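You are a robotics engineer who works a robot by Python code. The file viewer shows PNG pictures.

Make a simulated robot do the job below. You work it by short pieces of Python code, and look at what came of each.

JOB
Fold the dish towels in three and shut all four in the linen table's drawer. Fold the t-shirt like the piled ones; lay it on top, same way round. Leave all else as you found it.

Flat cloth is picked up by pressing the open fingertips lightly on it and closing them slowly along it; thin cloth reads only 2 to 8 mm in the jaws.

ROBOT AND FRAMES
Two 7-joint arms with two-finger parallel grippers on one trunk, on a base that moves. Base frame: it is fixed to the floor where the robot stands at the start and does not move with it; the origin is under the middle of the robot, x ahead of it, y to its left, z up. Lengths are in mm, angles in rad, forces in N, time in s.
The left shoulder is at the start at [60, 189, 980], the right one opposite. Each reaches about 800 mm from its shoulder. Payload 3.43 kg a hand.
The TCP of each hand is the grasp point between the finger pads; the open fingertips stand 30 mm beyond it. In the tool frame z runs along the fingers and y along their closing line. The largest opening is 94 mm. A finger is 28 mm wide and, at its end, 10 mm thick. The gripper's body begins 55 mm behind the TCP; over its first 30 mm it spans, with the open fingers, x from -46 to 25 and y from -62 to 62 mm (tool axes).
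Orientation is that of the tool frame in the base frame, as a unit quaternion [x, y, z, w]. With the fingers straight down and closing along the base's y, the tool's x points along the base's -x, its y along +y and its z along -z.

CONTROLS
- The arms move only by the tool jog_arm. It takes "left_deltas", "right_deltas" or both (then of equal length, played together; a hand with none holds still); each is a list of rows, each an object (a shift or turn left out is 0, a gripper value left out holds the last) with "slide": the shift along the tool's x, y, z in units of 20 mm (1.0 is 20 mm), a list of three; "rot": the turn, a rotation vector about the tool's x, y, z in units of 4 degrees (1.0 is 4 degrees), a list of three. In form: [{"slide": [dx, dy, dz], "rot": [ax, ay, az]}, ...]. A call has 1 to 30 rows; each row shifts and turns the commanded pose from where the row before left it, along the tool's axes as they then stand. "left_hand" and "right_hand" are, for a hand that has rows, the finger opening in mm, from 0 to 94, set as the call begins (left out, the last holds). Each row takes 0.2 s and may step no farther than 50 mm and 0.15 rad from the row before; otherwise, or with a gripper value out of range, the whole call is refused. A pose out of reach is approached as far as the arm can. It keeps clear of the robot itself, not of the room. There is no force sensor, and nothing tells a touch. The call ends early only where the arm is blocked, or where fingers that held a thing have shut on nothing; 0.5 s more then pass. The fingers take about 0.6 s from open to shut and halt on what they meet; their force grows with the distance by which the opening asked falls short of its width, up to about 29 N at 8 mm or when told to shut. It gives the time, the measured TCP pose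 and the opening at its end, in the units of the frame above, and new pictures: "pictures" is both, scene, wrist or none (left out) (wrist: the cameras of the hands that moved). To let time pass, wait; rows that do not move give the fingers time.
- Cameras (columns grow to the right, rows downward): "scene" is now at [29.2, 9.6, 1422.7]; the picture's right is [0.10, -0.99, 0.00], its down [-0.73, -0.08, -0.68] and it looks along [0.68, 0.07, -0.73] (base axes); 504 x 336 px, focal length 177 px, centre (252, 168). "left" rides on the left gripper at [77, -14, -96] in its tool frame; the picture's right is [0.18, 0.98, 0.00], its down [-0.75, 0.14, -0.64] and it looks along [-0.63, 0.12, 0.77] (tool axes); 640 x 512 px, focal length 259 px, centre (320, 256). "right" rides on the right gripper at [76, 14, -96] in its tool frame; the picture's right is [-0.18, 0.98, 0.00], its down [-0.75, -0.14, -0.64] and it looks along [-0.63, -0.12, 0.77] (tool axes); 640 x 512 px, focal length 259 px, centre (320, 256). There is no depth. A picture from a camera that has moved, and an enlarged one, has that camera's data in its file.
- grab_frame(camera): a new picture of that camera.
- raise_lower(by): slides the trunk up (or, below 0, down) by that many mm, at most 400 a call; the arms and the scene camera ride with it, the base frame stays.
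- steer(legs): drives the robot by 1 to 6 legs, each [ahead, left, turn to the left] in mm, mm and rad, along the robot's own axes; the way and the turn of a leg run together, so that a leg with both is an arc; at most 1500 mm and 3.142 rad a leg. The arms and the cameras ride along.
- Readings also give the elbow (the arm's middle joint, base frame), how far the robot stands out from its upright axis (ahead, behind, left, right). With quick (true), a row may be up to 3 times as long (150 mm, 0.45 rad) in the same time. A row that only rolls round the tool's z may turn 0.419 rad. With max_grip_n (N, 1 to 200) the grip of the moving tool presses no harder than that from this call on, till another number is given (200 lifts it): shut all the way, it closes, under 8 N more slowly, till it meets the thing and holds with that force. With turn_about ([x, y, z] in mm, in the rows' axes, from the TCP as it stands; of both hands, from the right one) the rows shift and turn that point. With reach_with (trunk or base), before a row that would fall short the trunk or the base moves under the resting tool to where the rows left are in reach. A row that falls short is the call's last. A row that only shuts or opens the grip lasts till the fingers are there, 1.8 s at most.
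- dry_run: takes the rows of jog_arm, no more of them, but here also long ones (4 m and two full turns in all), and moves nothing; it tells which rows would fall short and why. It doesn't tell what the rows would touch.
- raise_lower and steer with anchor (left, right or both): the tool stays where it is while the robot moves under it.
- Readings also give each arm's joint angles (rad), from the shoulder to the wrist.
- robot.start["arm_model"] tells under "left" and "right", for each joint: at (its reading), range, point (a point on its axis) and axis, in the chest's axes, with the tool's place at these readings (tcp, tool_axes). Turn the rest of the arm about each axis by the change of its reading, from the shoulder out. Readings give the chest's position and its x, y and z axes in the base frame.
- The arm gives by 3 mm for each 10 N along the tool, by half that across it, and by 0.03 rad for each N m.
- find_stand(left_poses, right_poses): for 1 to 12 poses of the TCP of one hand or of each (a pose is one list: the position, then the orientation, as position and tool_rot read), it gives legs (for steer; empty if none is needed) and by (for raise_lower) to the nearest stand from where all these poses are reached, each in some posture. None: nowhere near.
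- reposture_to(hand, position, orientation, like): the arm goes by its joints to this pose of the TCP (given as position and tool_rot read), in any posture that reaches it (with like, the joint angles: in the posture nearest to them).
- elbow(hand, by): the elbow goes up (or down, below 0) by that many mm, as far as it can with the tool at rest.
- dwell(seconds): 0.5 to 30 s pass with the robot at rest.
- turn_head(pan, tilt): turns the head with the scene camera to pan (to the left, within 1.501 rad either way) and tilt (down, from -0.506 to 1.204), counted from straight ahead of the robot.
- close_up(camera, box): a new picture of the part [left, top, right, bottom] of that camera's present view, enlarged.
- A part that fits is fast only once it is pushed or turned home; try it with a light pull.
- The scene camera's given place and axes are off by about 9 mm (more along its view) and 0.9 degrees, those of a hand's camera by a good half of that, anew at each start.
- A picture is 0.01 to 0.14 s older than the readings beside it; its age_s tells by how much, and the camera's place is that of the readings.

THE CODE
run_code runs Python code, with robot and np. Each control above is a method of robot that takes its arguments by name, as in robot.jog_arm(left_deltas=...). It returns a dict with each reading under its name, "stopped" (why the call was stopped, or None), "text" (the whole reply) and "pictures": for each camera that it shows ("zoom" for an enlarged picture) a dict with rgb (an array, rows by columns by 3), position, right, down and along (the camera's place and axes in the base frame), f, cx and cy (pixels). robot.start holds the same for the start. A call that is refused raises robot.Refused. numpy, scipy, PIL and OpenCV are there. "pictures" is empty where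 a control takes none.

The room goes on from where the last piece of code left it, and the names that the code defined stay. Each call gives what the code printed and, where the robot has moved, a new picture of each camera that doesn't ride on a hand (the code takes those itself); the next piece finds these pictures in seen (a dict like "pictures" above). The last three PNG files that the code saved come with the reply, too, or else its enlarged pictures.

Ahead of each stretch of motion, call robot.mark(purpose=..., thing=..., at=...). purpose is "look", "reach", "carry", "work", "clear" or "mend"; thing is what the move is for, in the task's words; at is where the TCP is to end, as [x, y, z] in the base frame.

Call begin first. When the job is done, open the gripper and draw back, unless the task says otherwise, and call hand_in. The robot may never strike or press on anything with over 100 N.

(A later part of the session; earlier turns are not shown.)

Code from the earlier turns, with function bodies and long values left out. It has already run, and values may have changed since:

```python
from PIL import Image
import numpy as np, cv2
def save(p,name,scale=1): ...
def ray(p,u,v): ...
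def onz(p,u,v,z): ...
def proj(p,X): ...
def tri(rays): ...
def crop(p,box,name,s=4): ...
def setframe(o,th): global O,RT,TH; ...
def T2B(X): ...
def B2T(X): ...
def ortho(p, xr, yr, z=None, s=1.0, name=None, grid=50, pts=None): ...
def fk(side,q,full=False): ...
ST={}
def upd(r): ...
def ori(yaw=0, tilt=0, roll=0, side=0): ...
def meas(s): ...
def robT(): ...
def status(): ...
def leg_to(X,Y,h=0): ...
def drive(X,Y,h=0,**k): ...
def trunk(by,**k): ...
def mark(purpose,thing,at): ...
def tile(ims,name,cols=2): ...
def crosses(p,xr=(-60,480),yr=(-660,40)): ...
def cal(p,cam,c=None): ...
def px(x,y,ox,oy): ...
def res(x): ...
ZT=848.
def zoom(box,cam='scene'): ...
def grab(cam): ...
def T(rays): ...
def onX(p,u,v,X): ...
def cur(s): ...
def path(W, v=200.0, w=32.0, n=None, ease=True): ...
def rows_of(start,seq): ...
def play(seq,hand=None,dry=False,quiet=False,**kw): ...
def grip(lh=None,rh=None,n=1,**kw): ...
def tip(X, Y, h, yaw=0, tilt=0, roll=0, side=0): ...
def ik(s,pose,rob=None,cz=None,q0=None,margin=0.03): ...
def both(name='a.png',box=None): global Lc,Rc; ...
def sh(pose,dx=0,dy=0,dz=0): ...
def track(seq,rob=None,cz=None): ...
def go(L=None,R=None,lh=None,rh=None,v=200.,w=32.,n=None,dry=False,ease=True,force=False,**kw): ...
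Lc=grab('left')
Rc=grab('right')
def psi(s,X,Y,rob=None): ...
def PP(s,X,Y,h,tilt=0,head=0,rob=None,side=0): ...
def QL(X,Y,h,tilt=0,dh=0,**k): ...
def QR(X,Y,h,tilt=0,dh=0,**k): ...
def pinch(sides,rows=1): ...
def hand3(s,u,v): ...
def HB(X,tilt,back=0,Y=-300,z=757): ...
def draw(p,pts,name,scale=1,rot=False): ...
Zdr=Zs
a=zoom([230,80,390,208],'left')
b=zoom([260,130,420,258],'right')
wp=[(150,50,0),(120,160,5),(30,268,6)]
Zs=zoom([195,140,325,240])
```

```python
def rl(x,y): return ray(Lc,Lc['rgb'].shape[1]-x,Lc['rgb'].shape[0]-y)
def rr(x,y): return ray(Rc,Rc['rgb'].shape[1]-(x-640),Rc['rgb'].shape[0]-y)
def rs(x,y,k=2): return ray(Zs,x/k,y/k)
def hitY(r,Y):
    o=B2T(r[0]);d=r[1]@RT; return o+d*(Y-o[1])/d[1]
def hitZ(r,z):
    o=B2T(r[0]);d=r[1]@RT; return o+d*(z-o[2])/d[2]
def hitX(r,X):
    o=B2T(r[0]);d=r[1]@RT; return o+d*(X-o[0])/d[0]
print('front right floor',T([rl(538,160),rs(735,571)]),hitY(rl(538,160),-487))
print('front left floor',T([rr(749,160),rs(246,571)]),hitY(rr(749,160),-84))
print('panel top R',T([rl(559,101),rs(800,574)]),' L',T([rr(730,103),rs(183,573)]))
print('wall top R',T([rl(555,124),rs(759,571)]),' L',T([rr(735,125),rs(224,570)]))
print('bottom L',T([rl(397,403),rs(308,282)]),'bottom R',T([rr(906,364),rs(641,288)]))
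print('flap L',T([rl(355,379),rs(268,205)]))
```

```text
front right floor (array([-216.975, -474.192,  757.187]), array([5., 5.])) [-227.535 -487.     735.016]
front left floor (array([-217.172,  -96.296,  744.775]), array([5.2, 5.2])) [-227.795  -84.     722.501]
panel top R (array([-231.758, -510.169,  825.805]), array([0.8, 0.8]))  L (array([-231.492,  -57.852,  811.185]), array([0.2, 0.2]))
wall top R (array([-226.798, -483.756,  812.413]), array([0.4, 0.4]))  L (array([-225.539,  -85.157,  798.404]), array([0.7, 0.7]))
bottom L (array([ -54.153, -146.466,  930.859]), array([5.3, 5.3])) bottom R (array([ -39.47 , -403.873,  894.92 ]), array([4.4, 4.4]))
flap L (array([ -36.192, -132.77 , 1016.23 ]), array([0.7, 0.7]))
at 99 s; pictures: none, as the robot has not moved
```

```python
ZD=722.
def two(wp,YL,YR,z0=None,dl=0,dr=0):
    z0=ZT if z0 is None else z0
    return dict(L=[QL(x+dl,YL,z0-ZT+h,tilt=t) for x,h,t in wp],R=[QR(x+dr,YR,z0-ZT+h,tilt=t) for x,h,t in wp])
mark('work','red dish towel, fold into the drawer',[-38,-170,872])
wp=[(-105,370,0),(-152,290,0),(-155,245,0),(-134,217,0),(-39,122,0)]
go(**two(wp,-169,-402,ZD),v=[150,140,80,70,100])
both(box=[130,20,510,324])
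Zs=zoom([205,170,313,242]); save(Zs,'c.png',2); status()
```

```text
t=103.5 left at [ -39.529 -168.978  874.3  ] err [-0.529  0.022  0.3  ] rot err [ 0.1 -0.1  0.1] w 2.9
t=103.5 right at [ -39.378 -402.011  871.8  ] err [-0.378 -0.011  0.1  ] rot err [ 0.1 -0.1  0.1] w 2.9
t 103.5 robot [-474.813 -284.004    0.002] chest z 1279.6
  left [ -39.529 -168.978  874.3  ] z-axis [ 0.001  0.002 -1.   ] y-axis [1.    0.002 0.001] w 2.9 q [-0.197, 1.127, 0.26, 1.6, -0.012, 0.15, -1.36]
  right [ -39.378 -402.011  871.8  ] z-axis [ 0.001  0.002 -1.   ] y-axis [-1.    -0.001 -0.001] w 2.9 q [-0.183, 1.0, 0.534, 1.41, 0.002, 0.192, -1.389]
at 104 s; pictures: scene, a.png, c.png
```

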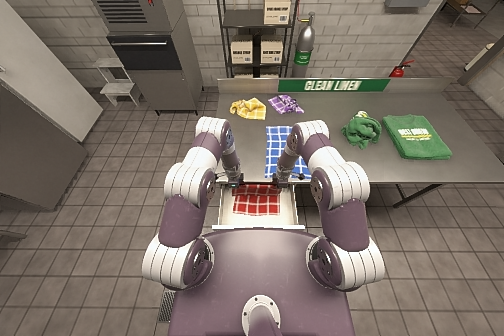

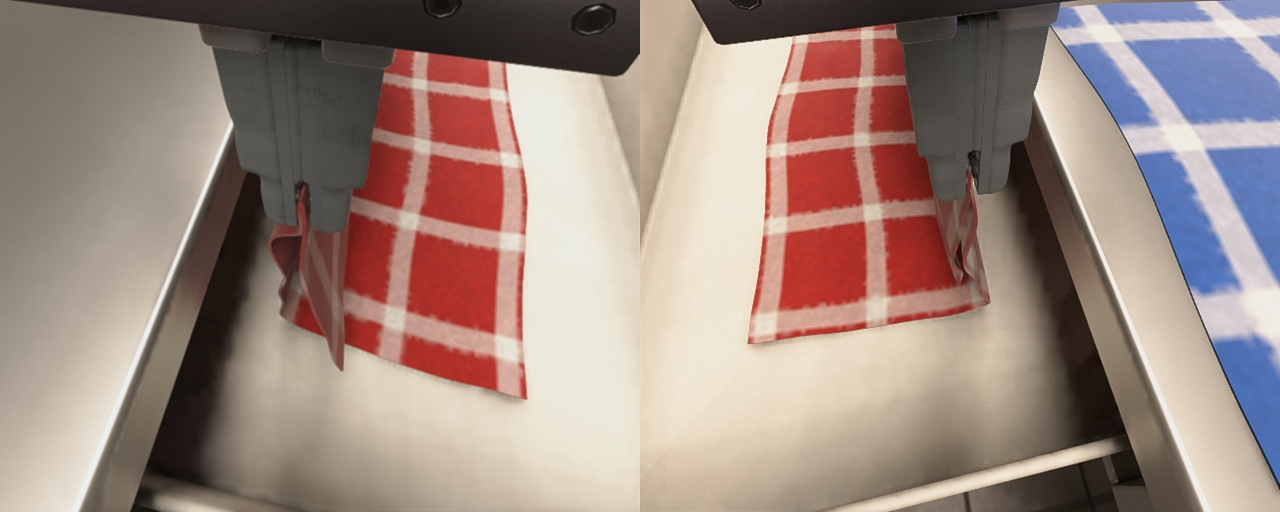

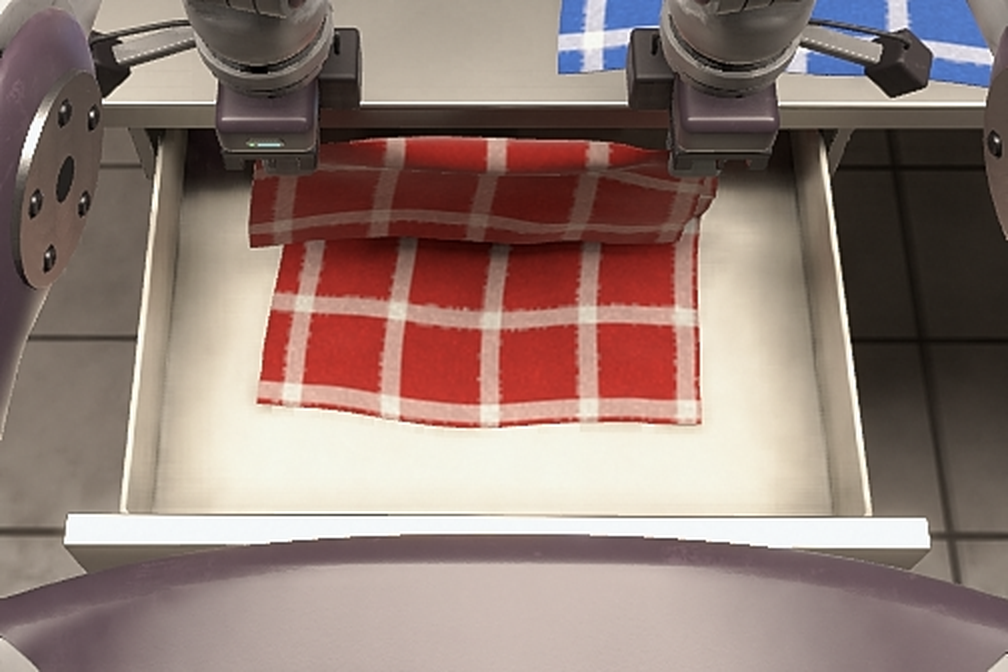

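```python
print('corner L',T([rl(527,399),rs(258,404)]),'corner R',T([rr(748,343),rs(702,424)]))
print('cross',T([rl(508,348),rs(294,393)]),T([rr(764,326),rs(688,412)]),T([rl(394,317),rs(303,303)]),T([rr(878,310),rs(686,317)]))
print('flap L',T([rl(343,370),rs(251,246)]))
for z in(708,715,722):
    print(z,np.linalg.norm(hitZ(rl(508,348),z)-hitZ(rl(394,317),z)),np.linalg.norm(hitZ(rr(764,326),z)-hitZ(rr(878,310),z)))
```

```text
corner L (array([-144.462, -146.461,  732.466]), array([0.9, 0.9])) corner R (array([-154.237, -412.428,  727.976]), array([1.1, 1.1]))
cross (array([-137.671, -167.24 ,  732.243]), array([0.5, 0.5])) (array([-147.031, -405.   ,  727.105]), array([1.5, 1.5])) (array([ -81.398, -170.097,  734.964]), array([0.8, 0.8])) (array([ -87.404, -407.973,  726.229]), array([1.7, 1.7]))
flap L (array([ -57.886, -137.976,  765.621]), array([1., 1.]))
708 62.16377627094965 64.15503272101614
715 60.49991066983964 62.466765379911806
722 58.83604506872966 60.77849803880746
at 104 s; pictures: none, as the robot has not moved
```

```python
ZD=727.
wp=[(-62,102,0),(-101,61,0),(-130,27,0),(-141,12,0)]
L=[QL(x+d,-169,ZD-ZT+h) for (x,h,t),d in zip(wp,(1,3,4,4))]; R=[QR(x-d,-402,ZD-ZT+h) for (x,h,t),d in zip(wp,(1,3,4,4))]
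go(L=L,R=R,v=[90,100,90,50])
both(box=[130,20,510,324])
Zs=zoom([205,170,313,242]); save(Zs,'c.png',2); status()
```

```text
t=106.2 left at [-137.52 -168.79  769.6 ] err [-0.52  0.21  0.6 ] rot err [ 0.1 -0.1  0.1] w 2.9
t=106.2 right at [-145.464 -402.343  766.9  ] err [-0.464 -0.343  0.2  ] rot err [-0.1 -0.1  0.1] w 2.9
t 106.2 robot [-474.813 -284.004    0.002] chest z 1279.5
  left [-137.52 -168.79  769.6 ] z-axis [ 0.001  0.002 -1.   ] y-axis [1.    0.002 0.001] w 2.9 q [-0.264, 1.349, 0.431, 1.548, 0.012, -0.19, -1.318]
  right [-145.464 -402.343  766.9  ] z-axis [ 0.002 -0.001 -1.   ] y-axis [-1.    -0.001 -0.002] w 2.9 q [-0.253, 1.223, 0.707, 1.37, 0.003, -0.162, -1.323]
at 106 s; pictures: scene, a.png, c.png
```

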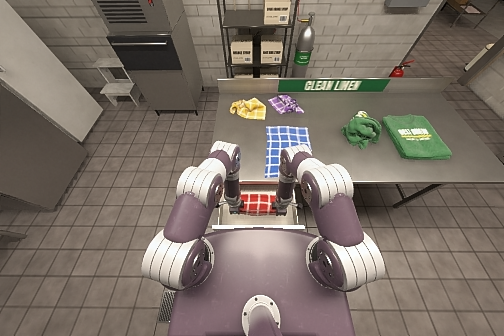

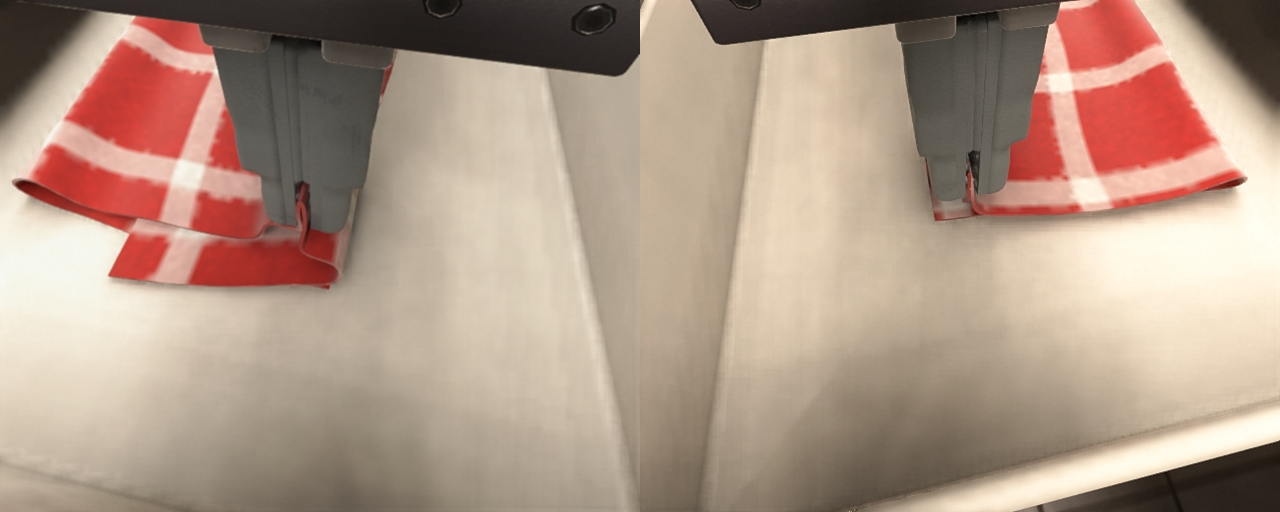

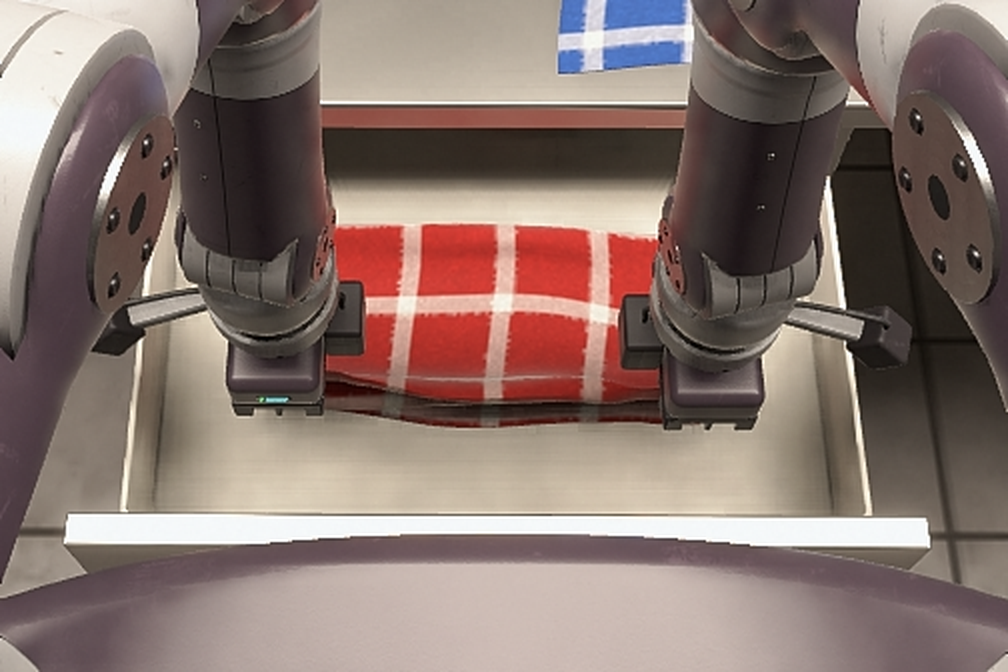

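```python
mark('clear','red dish towel',[-150,-169,900])
wp=[(-152,11,-3),(-174,10,-7),(-178,30,-7),(-150,140,0)]
go(**two(wp,-169,-402,ZD,4,-4),lh=26,rh=26,v=[25,50,70,160])
both(box=[130,20,510,324])
Zs=zoom([205,170,313,242]); save(Zs,'c.png',2); status()
```

```text
t=108.7 left at [-146.366 -169.093  898.1  ] err [-0.366 -0.093  1.1  ] rot err [ 0.  -0.   0.1] w 25.7
t=108.7 right at [-154.673 -402.287  895.1  ] err [-0.673 -0.287  0.4  ] rot err [0.1 0.2 0.1] w 25.7
t 108.7 robot [-474.813 -284.004    0.002] chest z 1279.4
  left [-146.366 -169.093  898.1  ] z-axis [ 0.  0. -1.] y-axis [1.    0.002 0.   ] w 25.7 q [-0.271, 0.894, 0.478, 1.923, 0.0, -0.157, -1.299]
  right [-154.673 -402.287  895.1  ] z-axis [-0.004  0.002 -1.   ] y-axis [-1.    -0.001  0.004] w 25.7 q [-0.26, 0.742, 0.759, 1.765, -0.012, -0.12, -1.299]
at 109 s; pictures: scene, a.png, c.png
```

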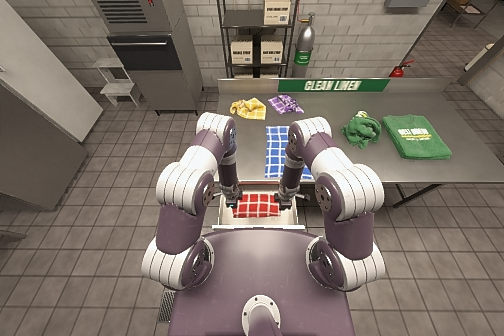

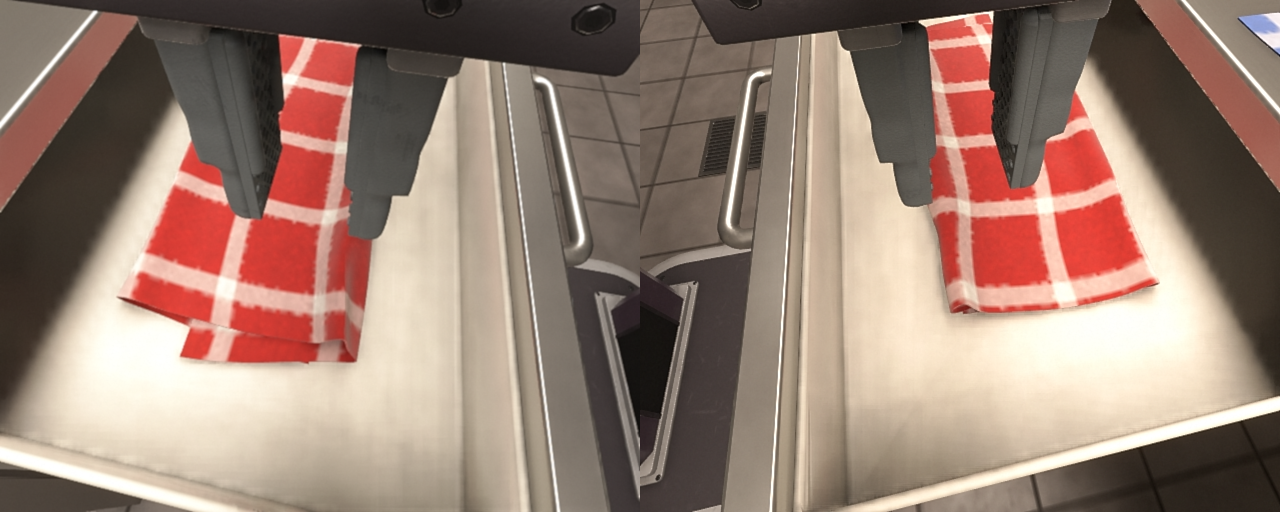

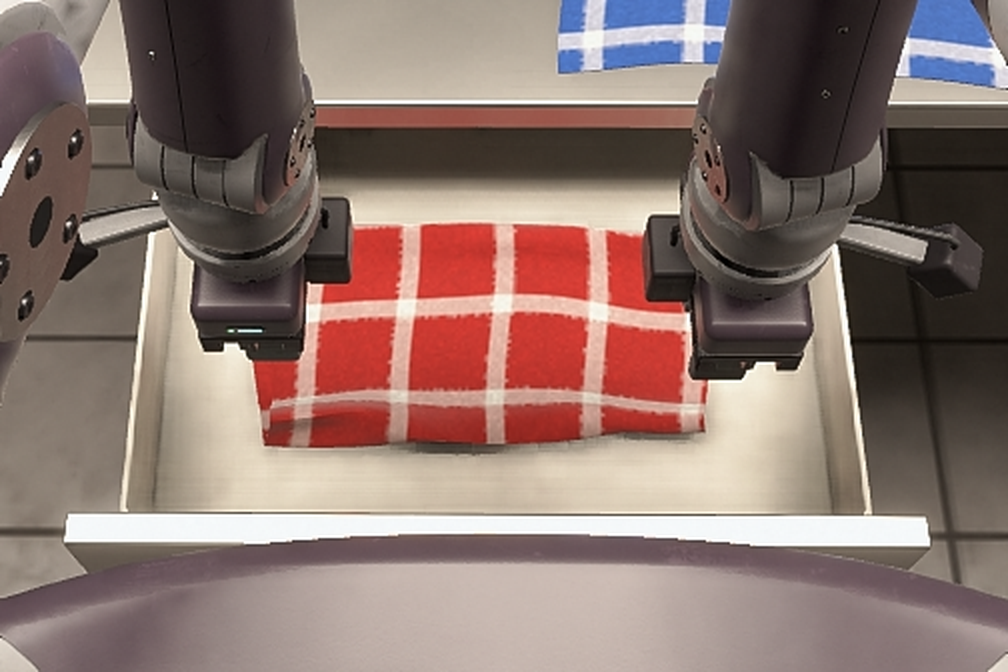

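```python
mark('reach','blue dish towel',[150,-350,900])
drive(-418,-468)
go(L=[QL(-20,-352,55),QL(150,-351,20,dh=-3)],R=[QR(-30,-586,55),QR(139,-588,20,dh=-3)],lh=46,rh=46,v=[170,170])
a=grab('left'); b=grab('right')
tile([ortho(a,(0,290),(-450,-300),z=849,s=3,grid=10),ortho(b,(0,290),(-640,-490),z=849,s=3,grid=10)],'b.png')
status()
```

```text
t=113.2 left at [ 150.388 -351.197  898.   ] err [ 0.388 -0.197  0.   ] rot err [-0.   0.2 -0.1] w 45.8
t=113.2 right at [ 139.33  -588.181  895.5  ] err [ 0.33  -0.181 -0.2  ] rot err [0.2 0.3 0.1] w 45.8
t 113.2 robot [-419.514 -472.551   -0.004] chest z 1279.8
  left [ 150.388 -351.197  898.   ] z-axis [-0.003 -0.001 -1.   ] y-axis [ 0.999 -0.054 -0.003] w 45.8 q [-0.126, 1.381, 0.056, 1.04, 0.002, 0.665, -1.496]
  right [ 139.33  -588.181  895.5  ] z-axis [-0.005  0.003 -1.   ] y-axis [-0.999  0.05   0.005] w 45.8 q [-0.15, 1.281, 0.251, 0.958, 0.003, 0.654, -1.377]
at 113 s; pictures: scene, b.png
```

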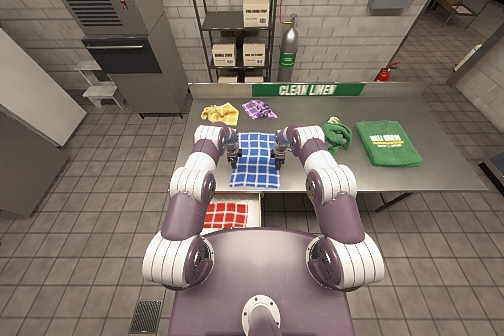

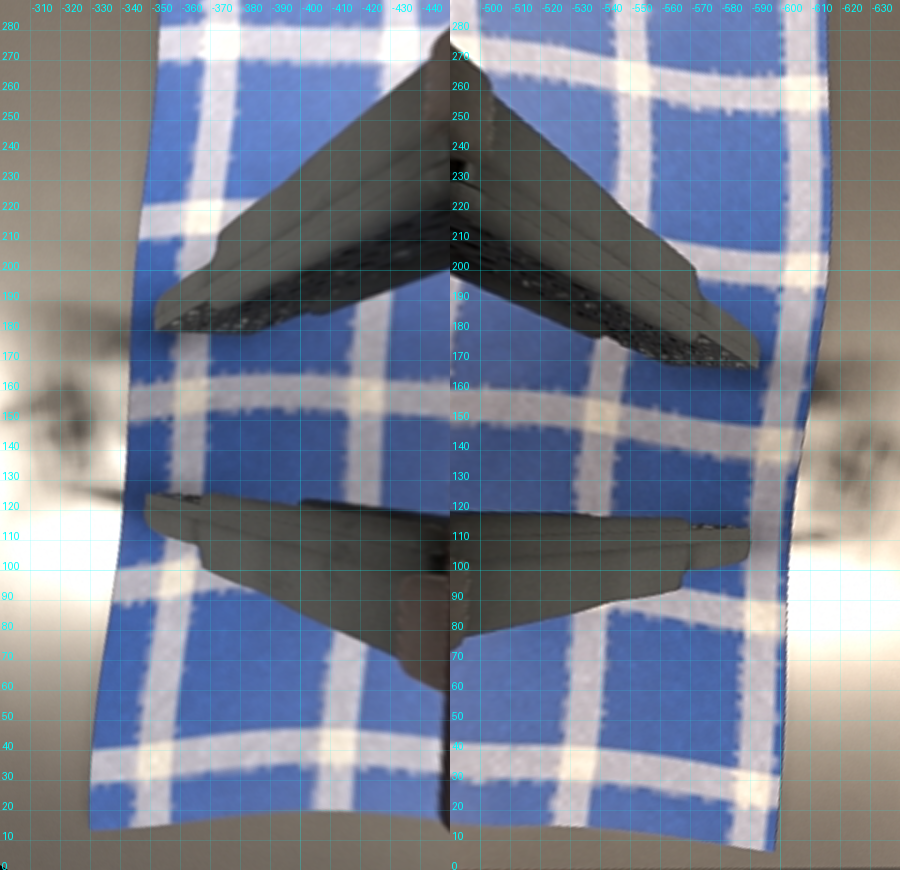

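```python
go(L=[QL(145,-358,-1.5,dh=-4)],R=[QR(136,-591,-1.5,dh=-4)],v=50)
mark('work','blue dish towel, pinch the fold line',[145,-358,878])
def pinch(sides=('left','right'),force=20):
    play({s:[cur(s)] for s in sides},{s:0 for s in sides},max_grip_n=7)
    if any(ST[s+'_width']>4.5 for s in sides): play({s:[cur(s)] for s in sides},{s:0 for s in sides},max_grip_n=force)
pinch()
both(box=[140,60,440,300])
```

```text
t=114.2 left at [ 145.935 -357.825  879.1  ] err [0.935 0.175 2.6  ] rot err [0.  0.3 0.1] w 45.8
t=114.2 right at [ 136.49  -590.943  875.6  ] err [0.49  0.057 1.4  ] rot err [ 0.1  0.1 -0. ] w 45.8
t=117.3 left at [ 146.136 -359.017  879.4  ] err [ 1.136 -1.017  2.9  ] rot err [ 0.3 -0.2 -0. ] w 2.3
t=117.3 right at [ 136.463 -591.082  875.6  ] err [ 0.463 -0.082  1.4  ] rot err [-0.1 -0.2  0.1] w 2.6
at 117 s; pictures: scene, a.png
```

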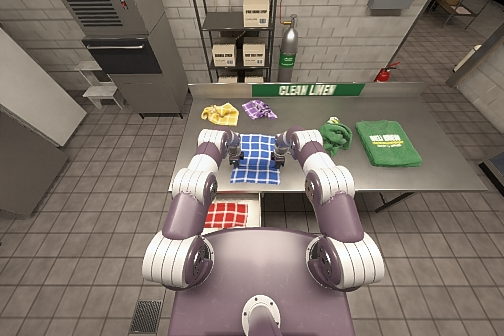

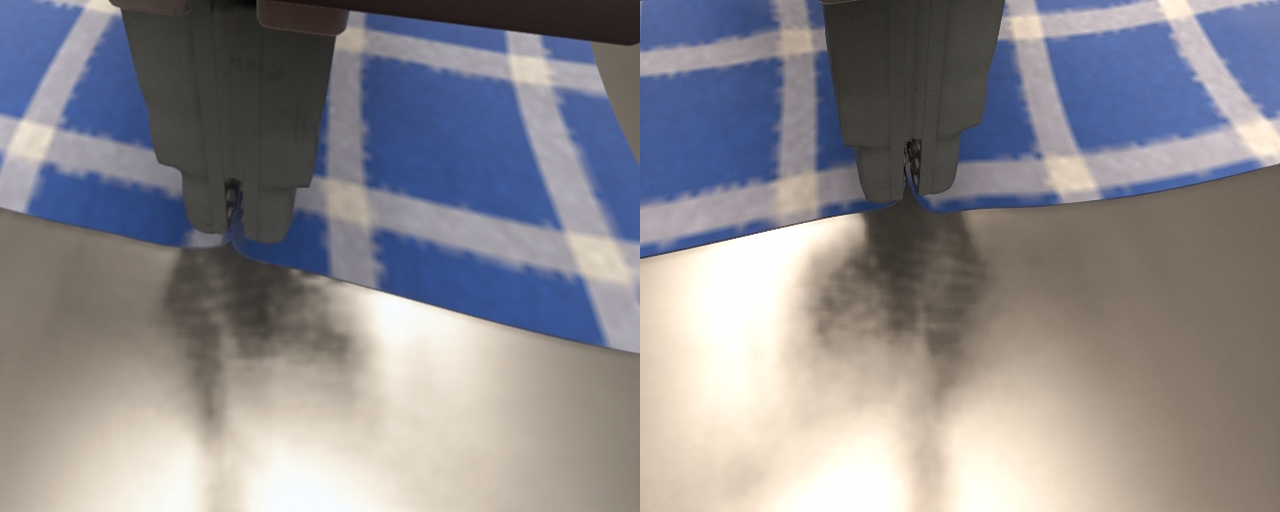

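```python
mark('carry','blue dish towel',[-160,-170,1000])
wp=[(146,50,0),(120,165,5),(35,275,6)]
go(L=[QL(x,-357+2*k,h,tilt=t) for k,(x,h,t) in enumerate(wp)],R=[QR(x-d,-591+2*k,h,tilt=t) for k,((x,h,t),d) in enumerate(zip(wp,(7,3,0)))],v=[110,190,190],lh=0,rh=0,max_grip_n=20)
drive(-478,-286)
both(box=[130,20,510,324])
Zs=zoom([195,140,325,240]); save(Zs,'c.png',2); status()
```

```text
t=120.0 left at [  32.491 -352.266 1152.7  ] err [ 0.579  0.19  -0.353] rot err [ 0.2  0.2 -0.1] w 2.6
t=120.0 right at [  32.74  -587.767 1149.5  ] err [ 0.821 -0.182 -1.269] rot err [-0.2  0.1  0. ] w 2.6
t 122.1 robot [-478.954 -287.163   -0.002] chest z 1279.6
  left [ -27.939 -163.805 1153.   ] z-axis [ 0.104 -0.021 -0.994] y-axis [ 0.995 -0.     0.104] w 2.6 q [-0.166, 0.384, 0.176, 1.883, 0.003, 0.59, -1.405]
  right [ -26.911 -399.745 1150.5  ] z-axis [ 0.103  0.015 -0.995] y-axis [-0.995 -0.003 -0.103] w 2.6 q [-0.194, 0.293, 0.38, 1.742, -0.003, 0.62, -1.379]
at 123 s; pictures: scene, a.png, c.png
```

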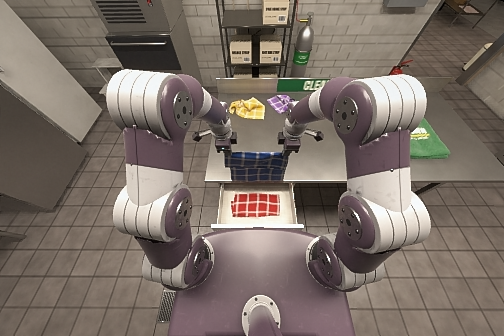

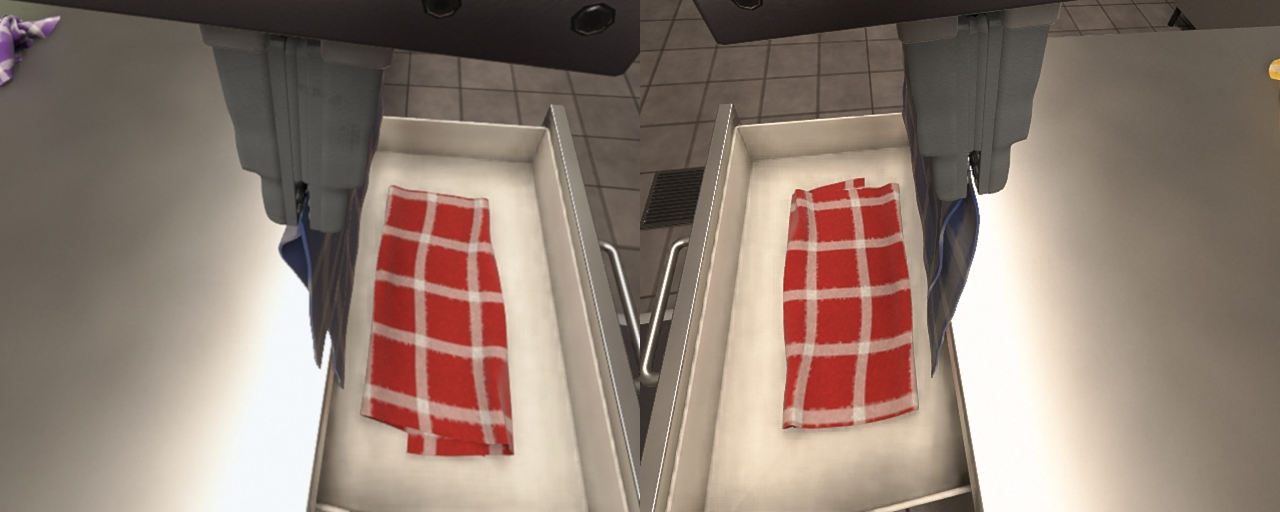

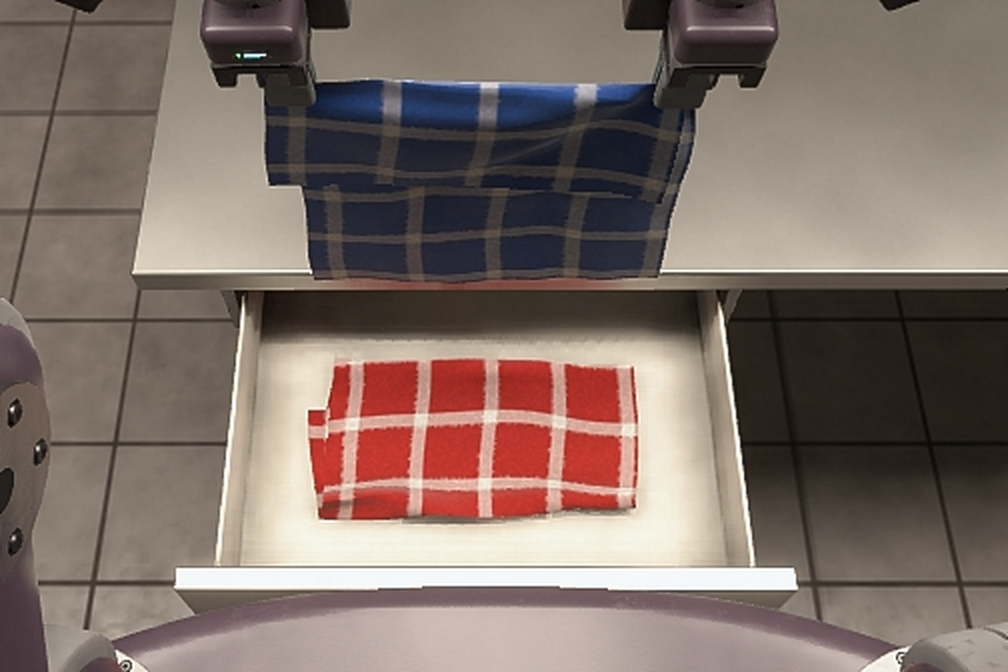

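```python
print('bottom L',T([rl(343,388),rs(314,279)]),'bottom R',T([rr(933,377),rs(659,276)]))
print('flap L',T([rl(319,367),rs(270,184)]))
print('red top',T([rl(478,353),rs(417,484)]),T([rl(419,347),rs(421,418)]),T([rr(806,352),rs(555,486)]),T([rr(861,348),rs(558,421)]),T([rr(811,294),rs(487,482)]),T([rl(473,294),rs(487,482)]))
print('red corners',T([rl(513,455),rs(320,519)]),T([rl(361,413),rs(336,365)]),T([rr(784,429),rs(635,507)]),T([rr(918,409),rs(634,367)]))
ortho(Zs,(-240,20),(-500,-70),z=738,s=2,name='b.png')
```

```text
bottom L (array([ -24.618, -154.553,  881.394]), array([1.9, 1.9])) bottom R (array([ -27.853, -421.249,  890.611]), array([0.3, 0.3]))
flap L (array([ -22.8  , -138.126, 1017.496]), array([0.9, 0.9]))
red top (array([-143.548, -232.456,  742.394]), array([1.1, 1.1])) (array([ -84.436, -232.539,  734.686]), array([1.1, 1.1])) (array([-142.773, -347.134,  732.449]), array([0.9, 0.9])) (array([ -86.437, -352.372,  732.917]), array([1.5, 1.5])) (array([-139.739, -289.504,  734.995]), array([0.2, 0.2])) (array([-141.515, -290.828,  743.514]), array([1.7, 1.7]))
red corners (array([-170.865, -153.933,  735.829]), array([1.9, 1.9])) (array([ -34.15 , -160.455,  737.924]), array([3.4, 3.4])) (array([-160.29 , -411.507,  734.467]), array([0., 0.])) (array([ -35.611, -419.005,  735.213]), array([1., 1.]))
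at 123 s; pictures: b.png
```

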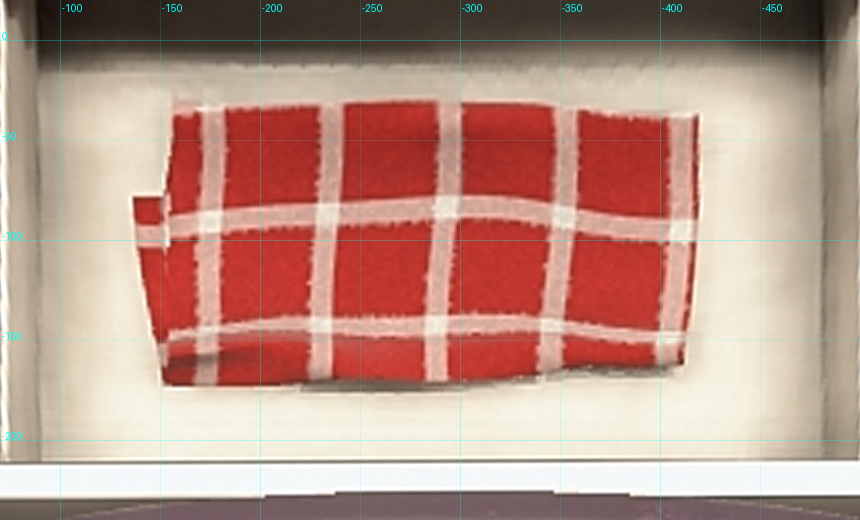

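```python
mark('work','blue dish towel, fold into the drawer',[-40,-168,882])
Z1=736.
wp=[(-110,362,0),(-172,290,-2),(-176,260,-2),(-158,235,-1),(-40,116,0)]
go(**two(wp,-166,-402,Z1),v=[150,140,70,70,100])
both(box=[130,20,510,324])
Zs=zoom([205,170,313,242]); save(Zs,'c.png',2); ortho(Zs,(-240,20),(-500,-70),z=738,s=2,name='b.png')
```

```text
t=127.9 left at [ -39.401 -167.202  882.   ] err [ 0.599 -1.202  0.   ] rot err [ 0.1 -0.1 -0. ] w 2.6
t=127.9 right at [ -38.874 -402.757  878.7  ] err [ 1.126 -0.757 -1.   ] rot err [0.1 0.2 0.1] w 2.6
at 128 s; pictures: scene, a.png, c.png, b.png
```

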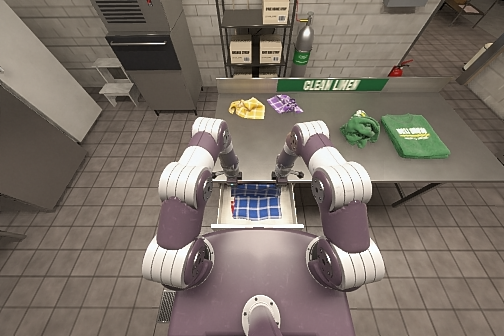

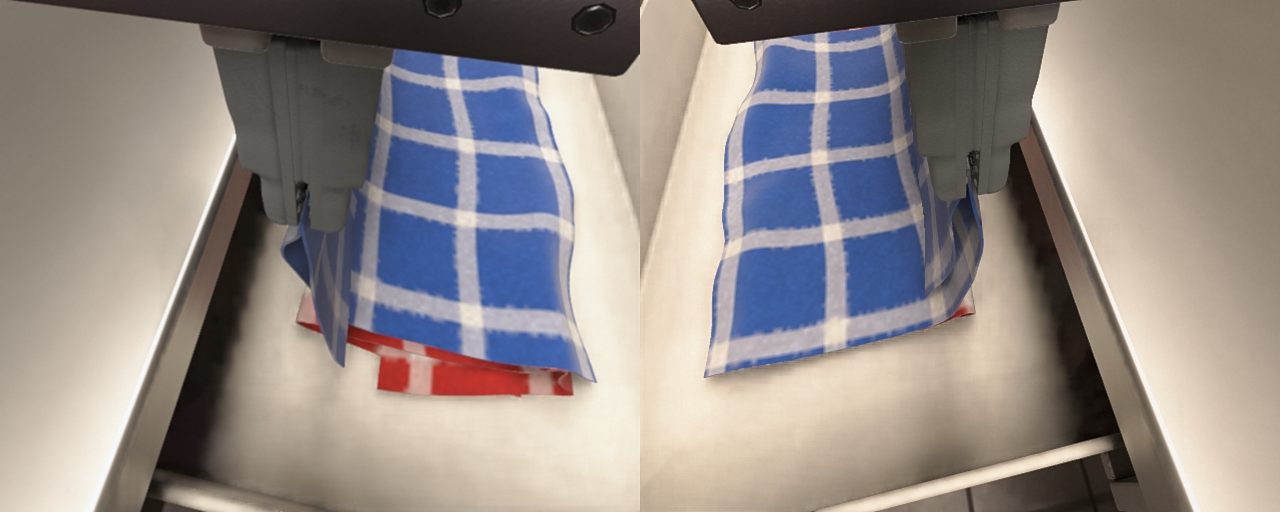

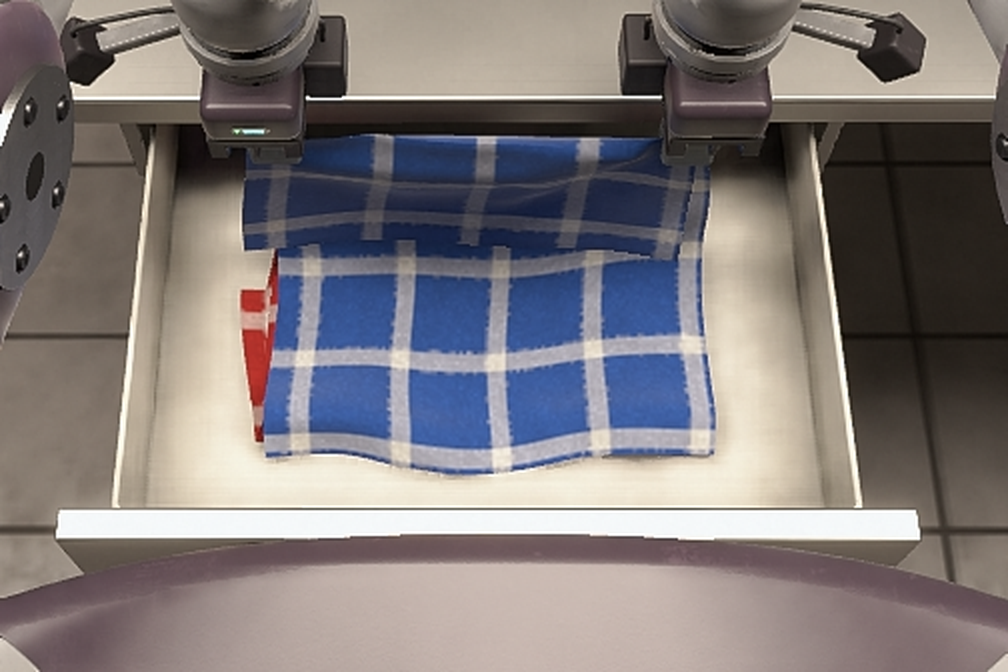

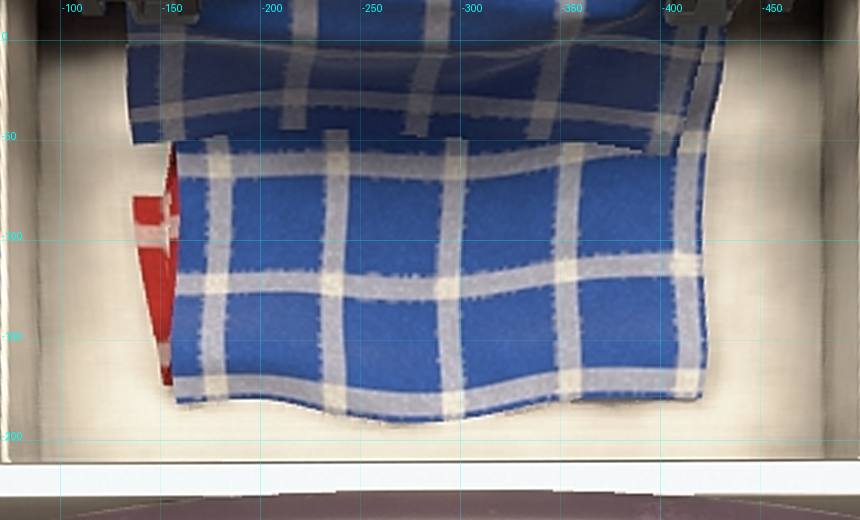

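```python
wp=[(-72,101,0),(-109,63,0),(-141,32,-2),(-158,17,-4)]
go(**two(wp,-167,-403,Z1),v=[90,100,90,50])
both(box=[130,20,510,324])
Zs=zoom([205,170,313,242]); save(Zs,'c.png',2)
```

```text
t=130.7 left at [-155.353 -169.008  783.   ] err [ 0.624 -1.474 -0.141] rot err [-0.2 -0.3 -0.1] w 2.6
t=130.7 right at [-155.112 -403.067  780.6  ] err [ 0.874 -0.635 -0.254] rot err [ 0.1 -0.1 -0. ] w 2.6
at 131 s; pictures: scene, a.png, c.png
```

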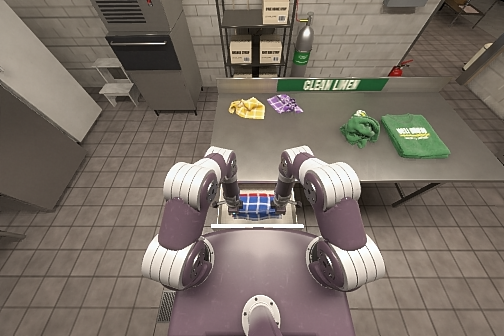

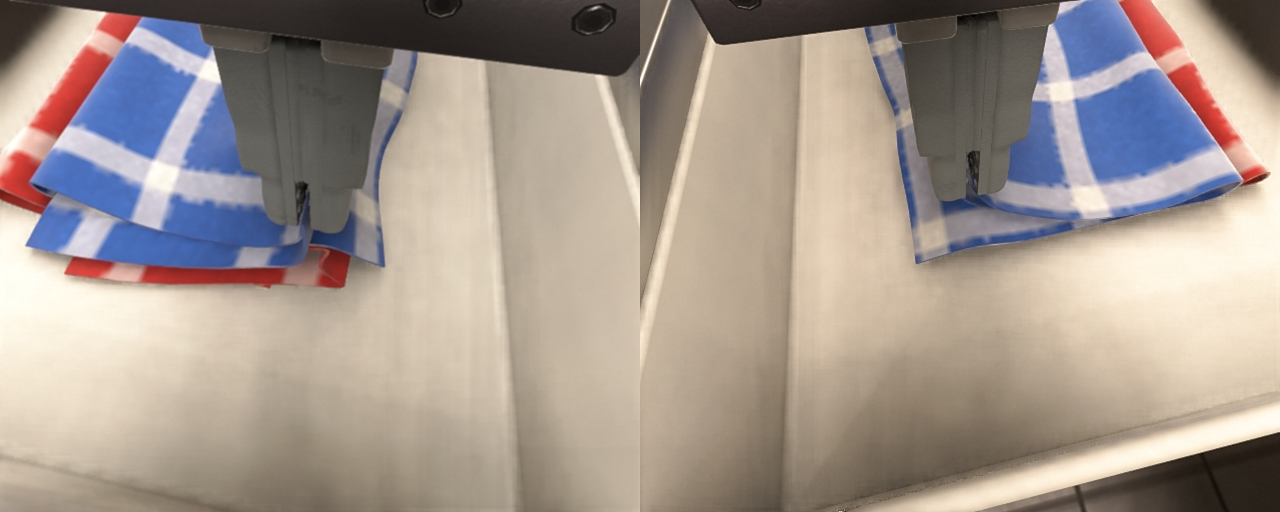

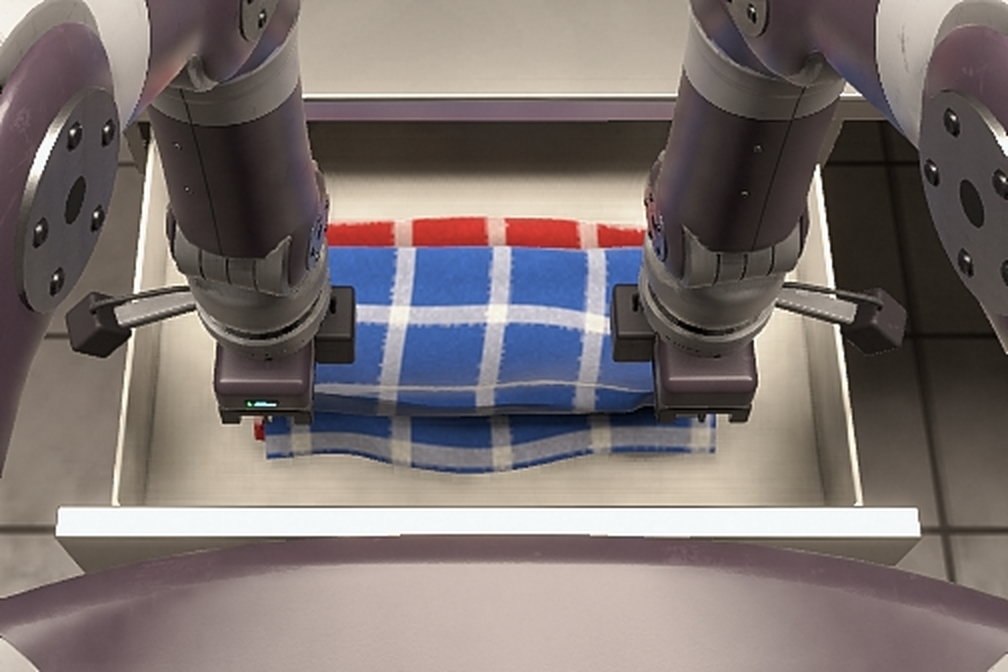

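```python
mark('clear','blue dish towel',[-150,-167,900])
go(**two([(-164,16,-4)],-167,-403,Z1),v=30)
wp=[(-176,14,-6),(-197,11,-8),(-199,30,-8),(-160,135,0)]
go(**two(wp,-167,-403,Z1),lh=26,rh=26,v=[25,50,70,160])
both(box=[130,20,510,324])
Zs=zoom([205,170,313,242]); save(Zs,'c.png',2); status()
```

```text
t=131.4 left at [-160.987 -168.349  782.1  ] err [ 0.993 -0.803 -0.045] rot err [ 0.1 -0.3 -0. ] w 2.6
t=131.4 right at [-161.268 -403.242  779.3  ] err [ 0.721 -0.823 -0.559] rot err [0.2 0.  0.1] w 2.6
t=134.1 left at [-158.906 -168.392  901.2  ] err [ 1.094 -1.392  0.2  ] rot err [ 0.2  0.1 -0. ] w 26.5
t=134.1 right at [-159.016 -404.255  898.   ] err [ 0.984 -1.255 -0.7  ] rot err [0.2 0.4 0.1] w 25.5
t 134.1 robot [-478.981 -287.302   -0.002] chest z 1277.5
  left [-158.906 -168.392  901.2  ] z-axis [-0.003  0.004 -1.   ] y-axis [ 1.    -0.    -0.003] w 26.5 q [-0.262, 0.719, 0.749, 1.792, 0.023, -0.113, -1.332]
  right [-159.016 -404.255  898.   ] z-axis [-0.007  0.004 -1.   ] y-axis [-1.    -0.001  0.007] w 25.5 q [-0.269, 0.461, 1.19, 1.454, 0.134, 0.04, -1.438]
at 134 s; pictures: scene, a.png, c.png
```

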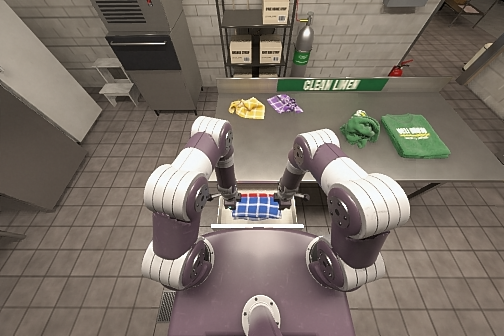

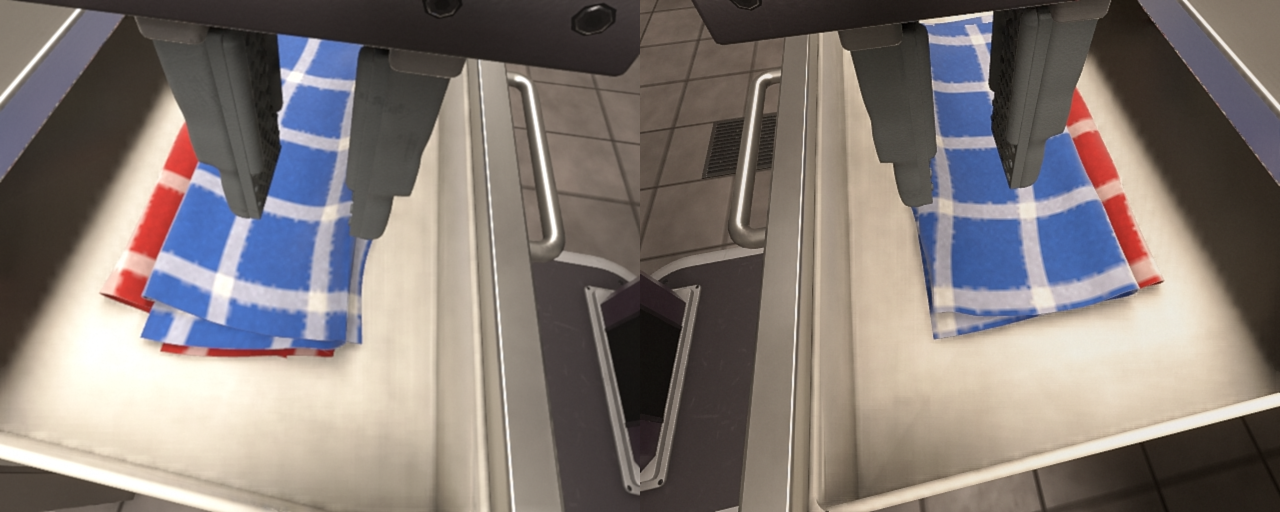

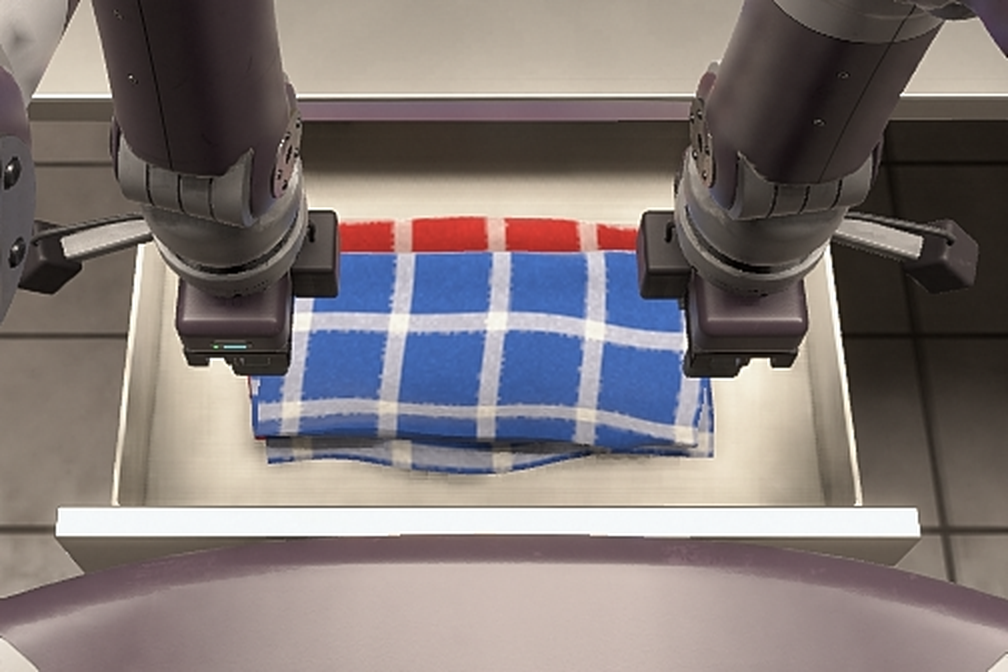

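```python
Zy=zoom([222,90,272,123.33]); save(Zy,'a.png',2)
Zp=zoom([262,88,312,121.33]); save(Zp,'b.png',2)
tile([ortho(Zy,(430,780),(-400,0),s=1.7),ortho(Zp,(480,830),(-700,-300),s=1.7)],'c.png')
```

```text
at 134 s; pictures: a.png, b.png, c.png
```

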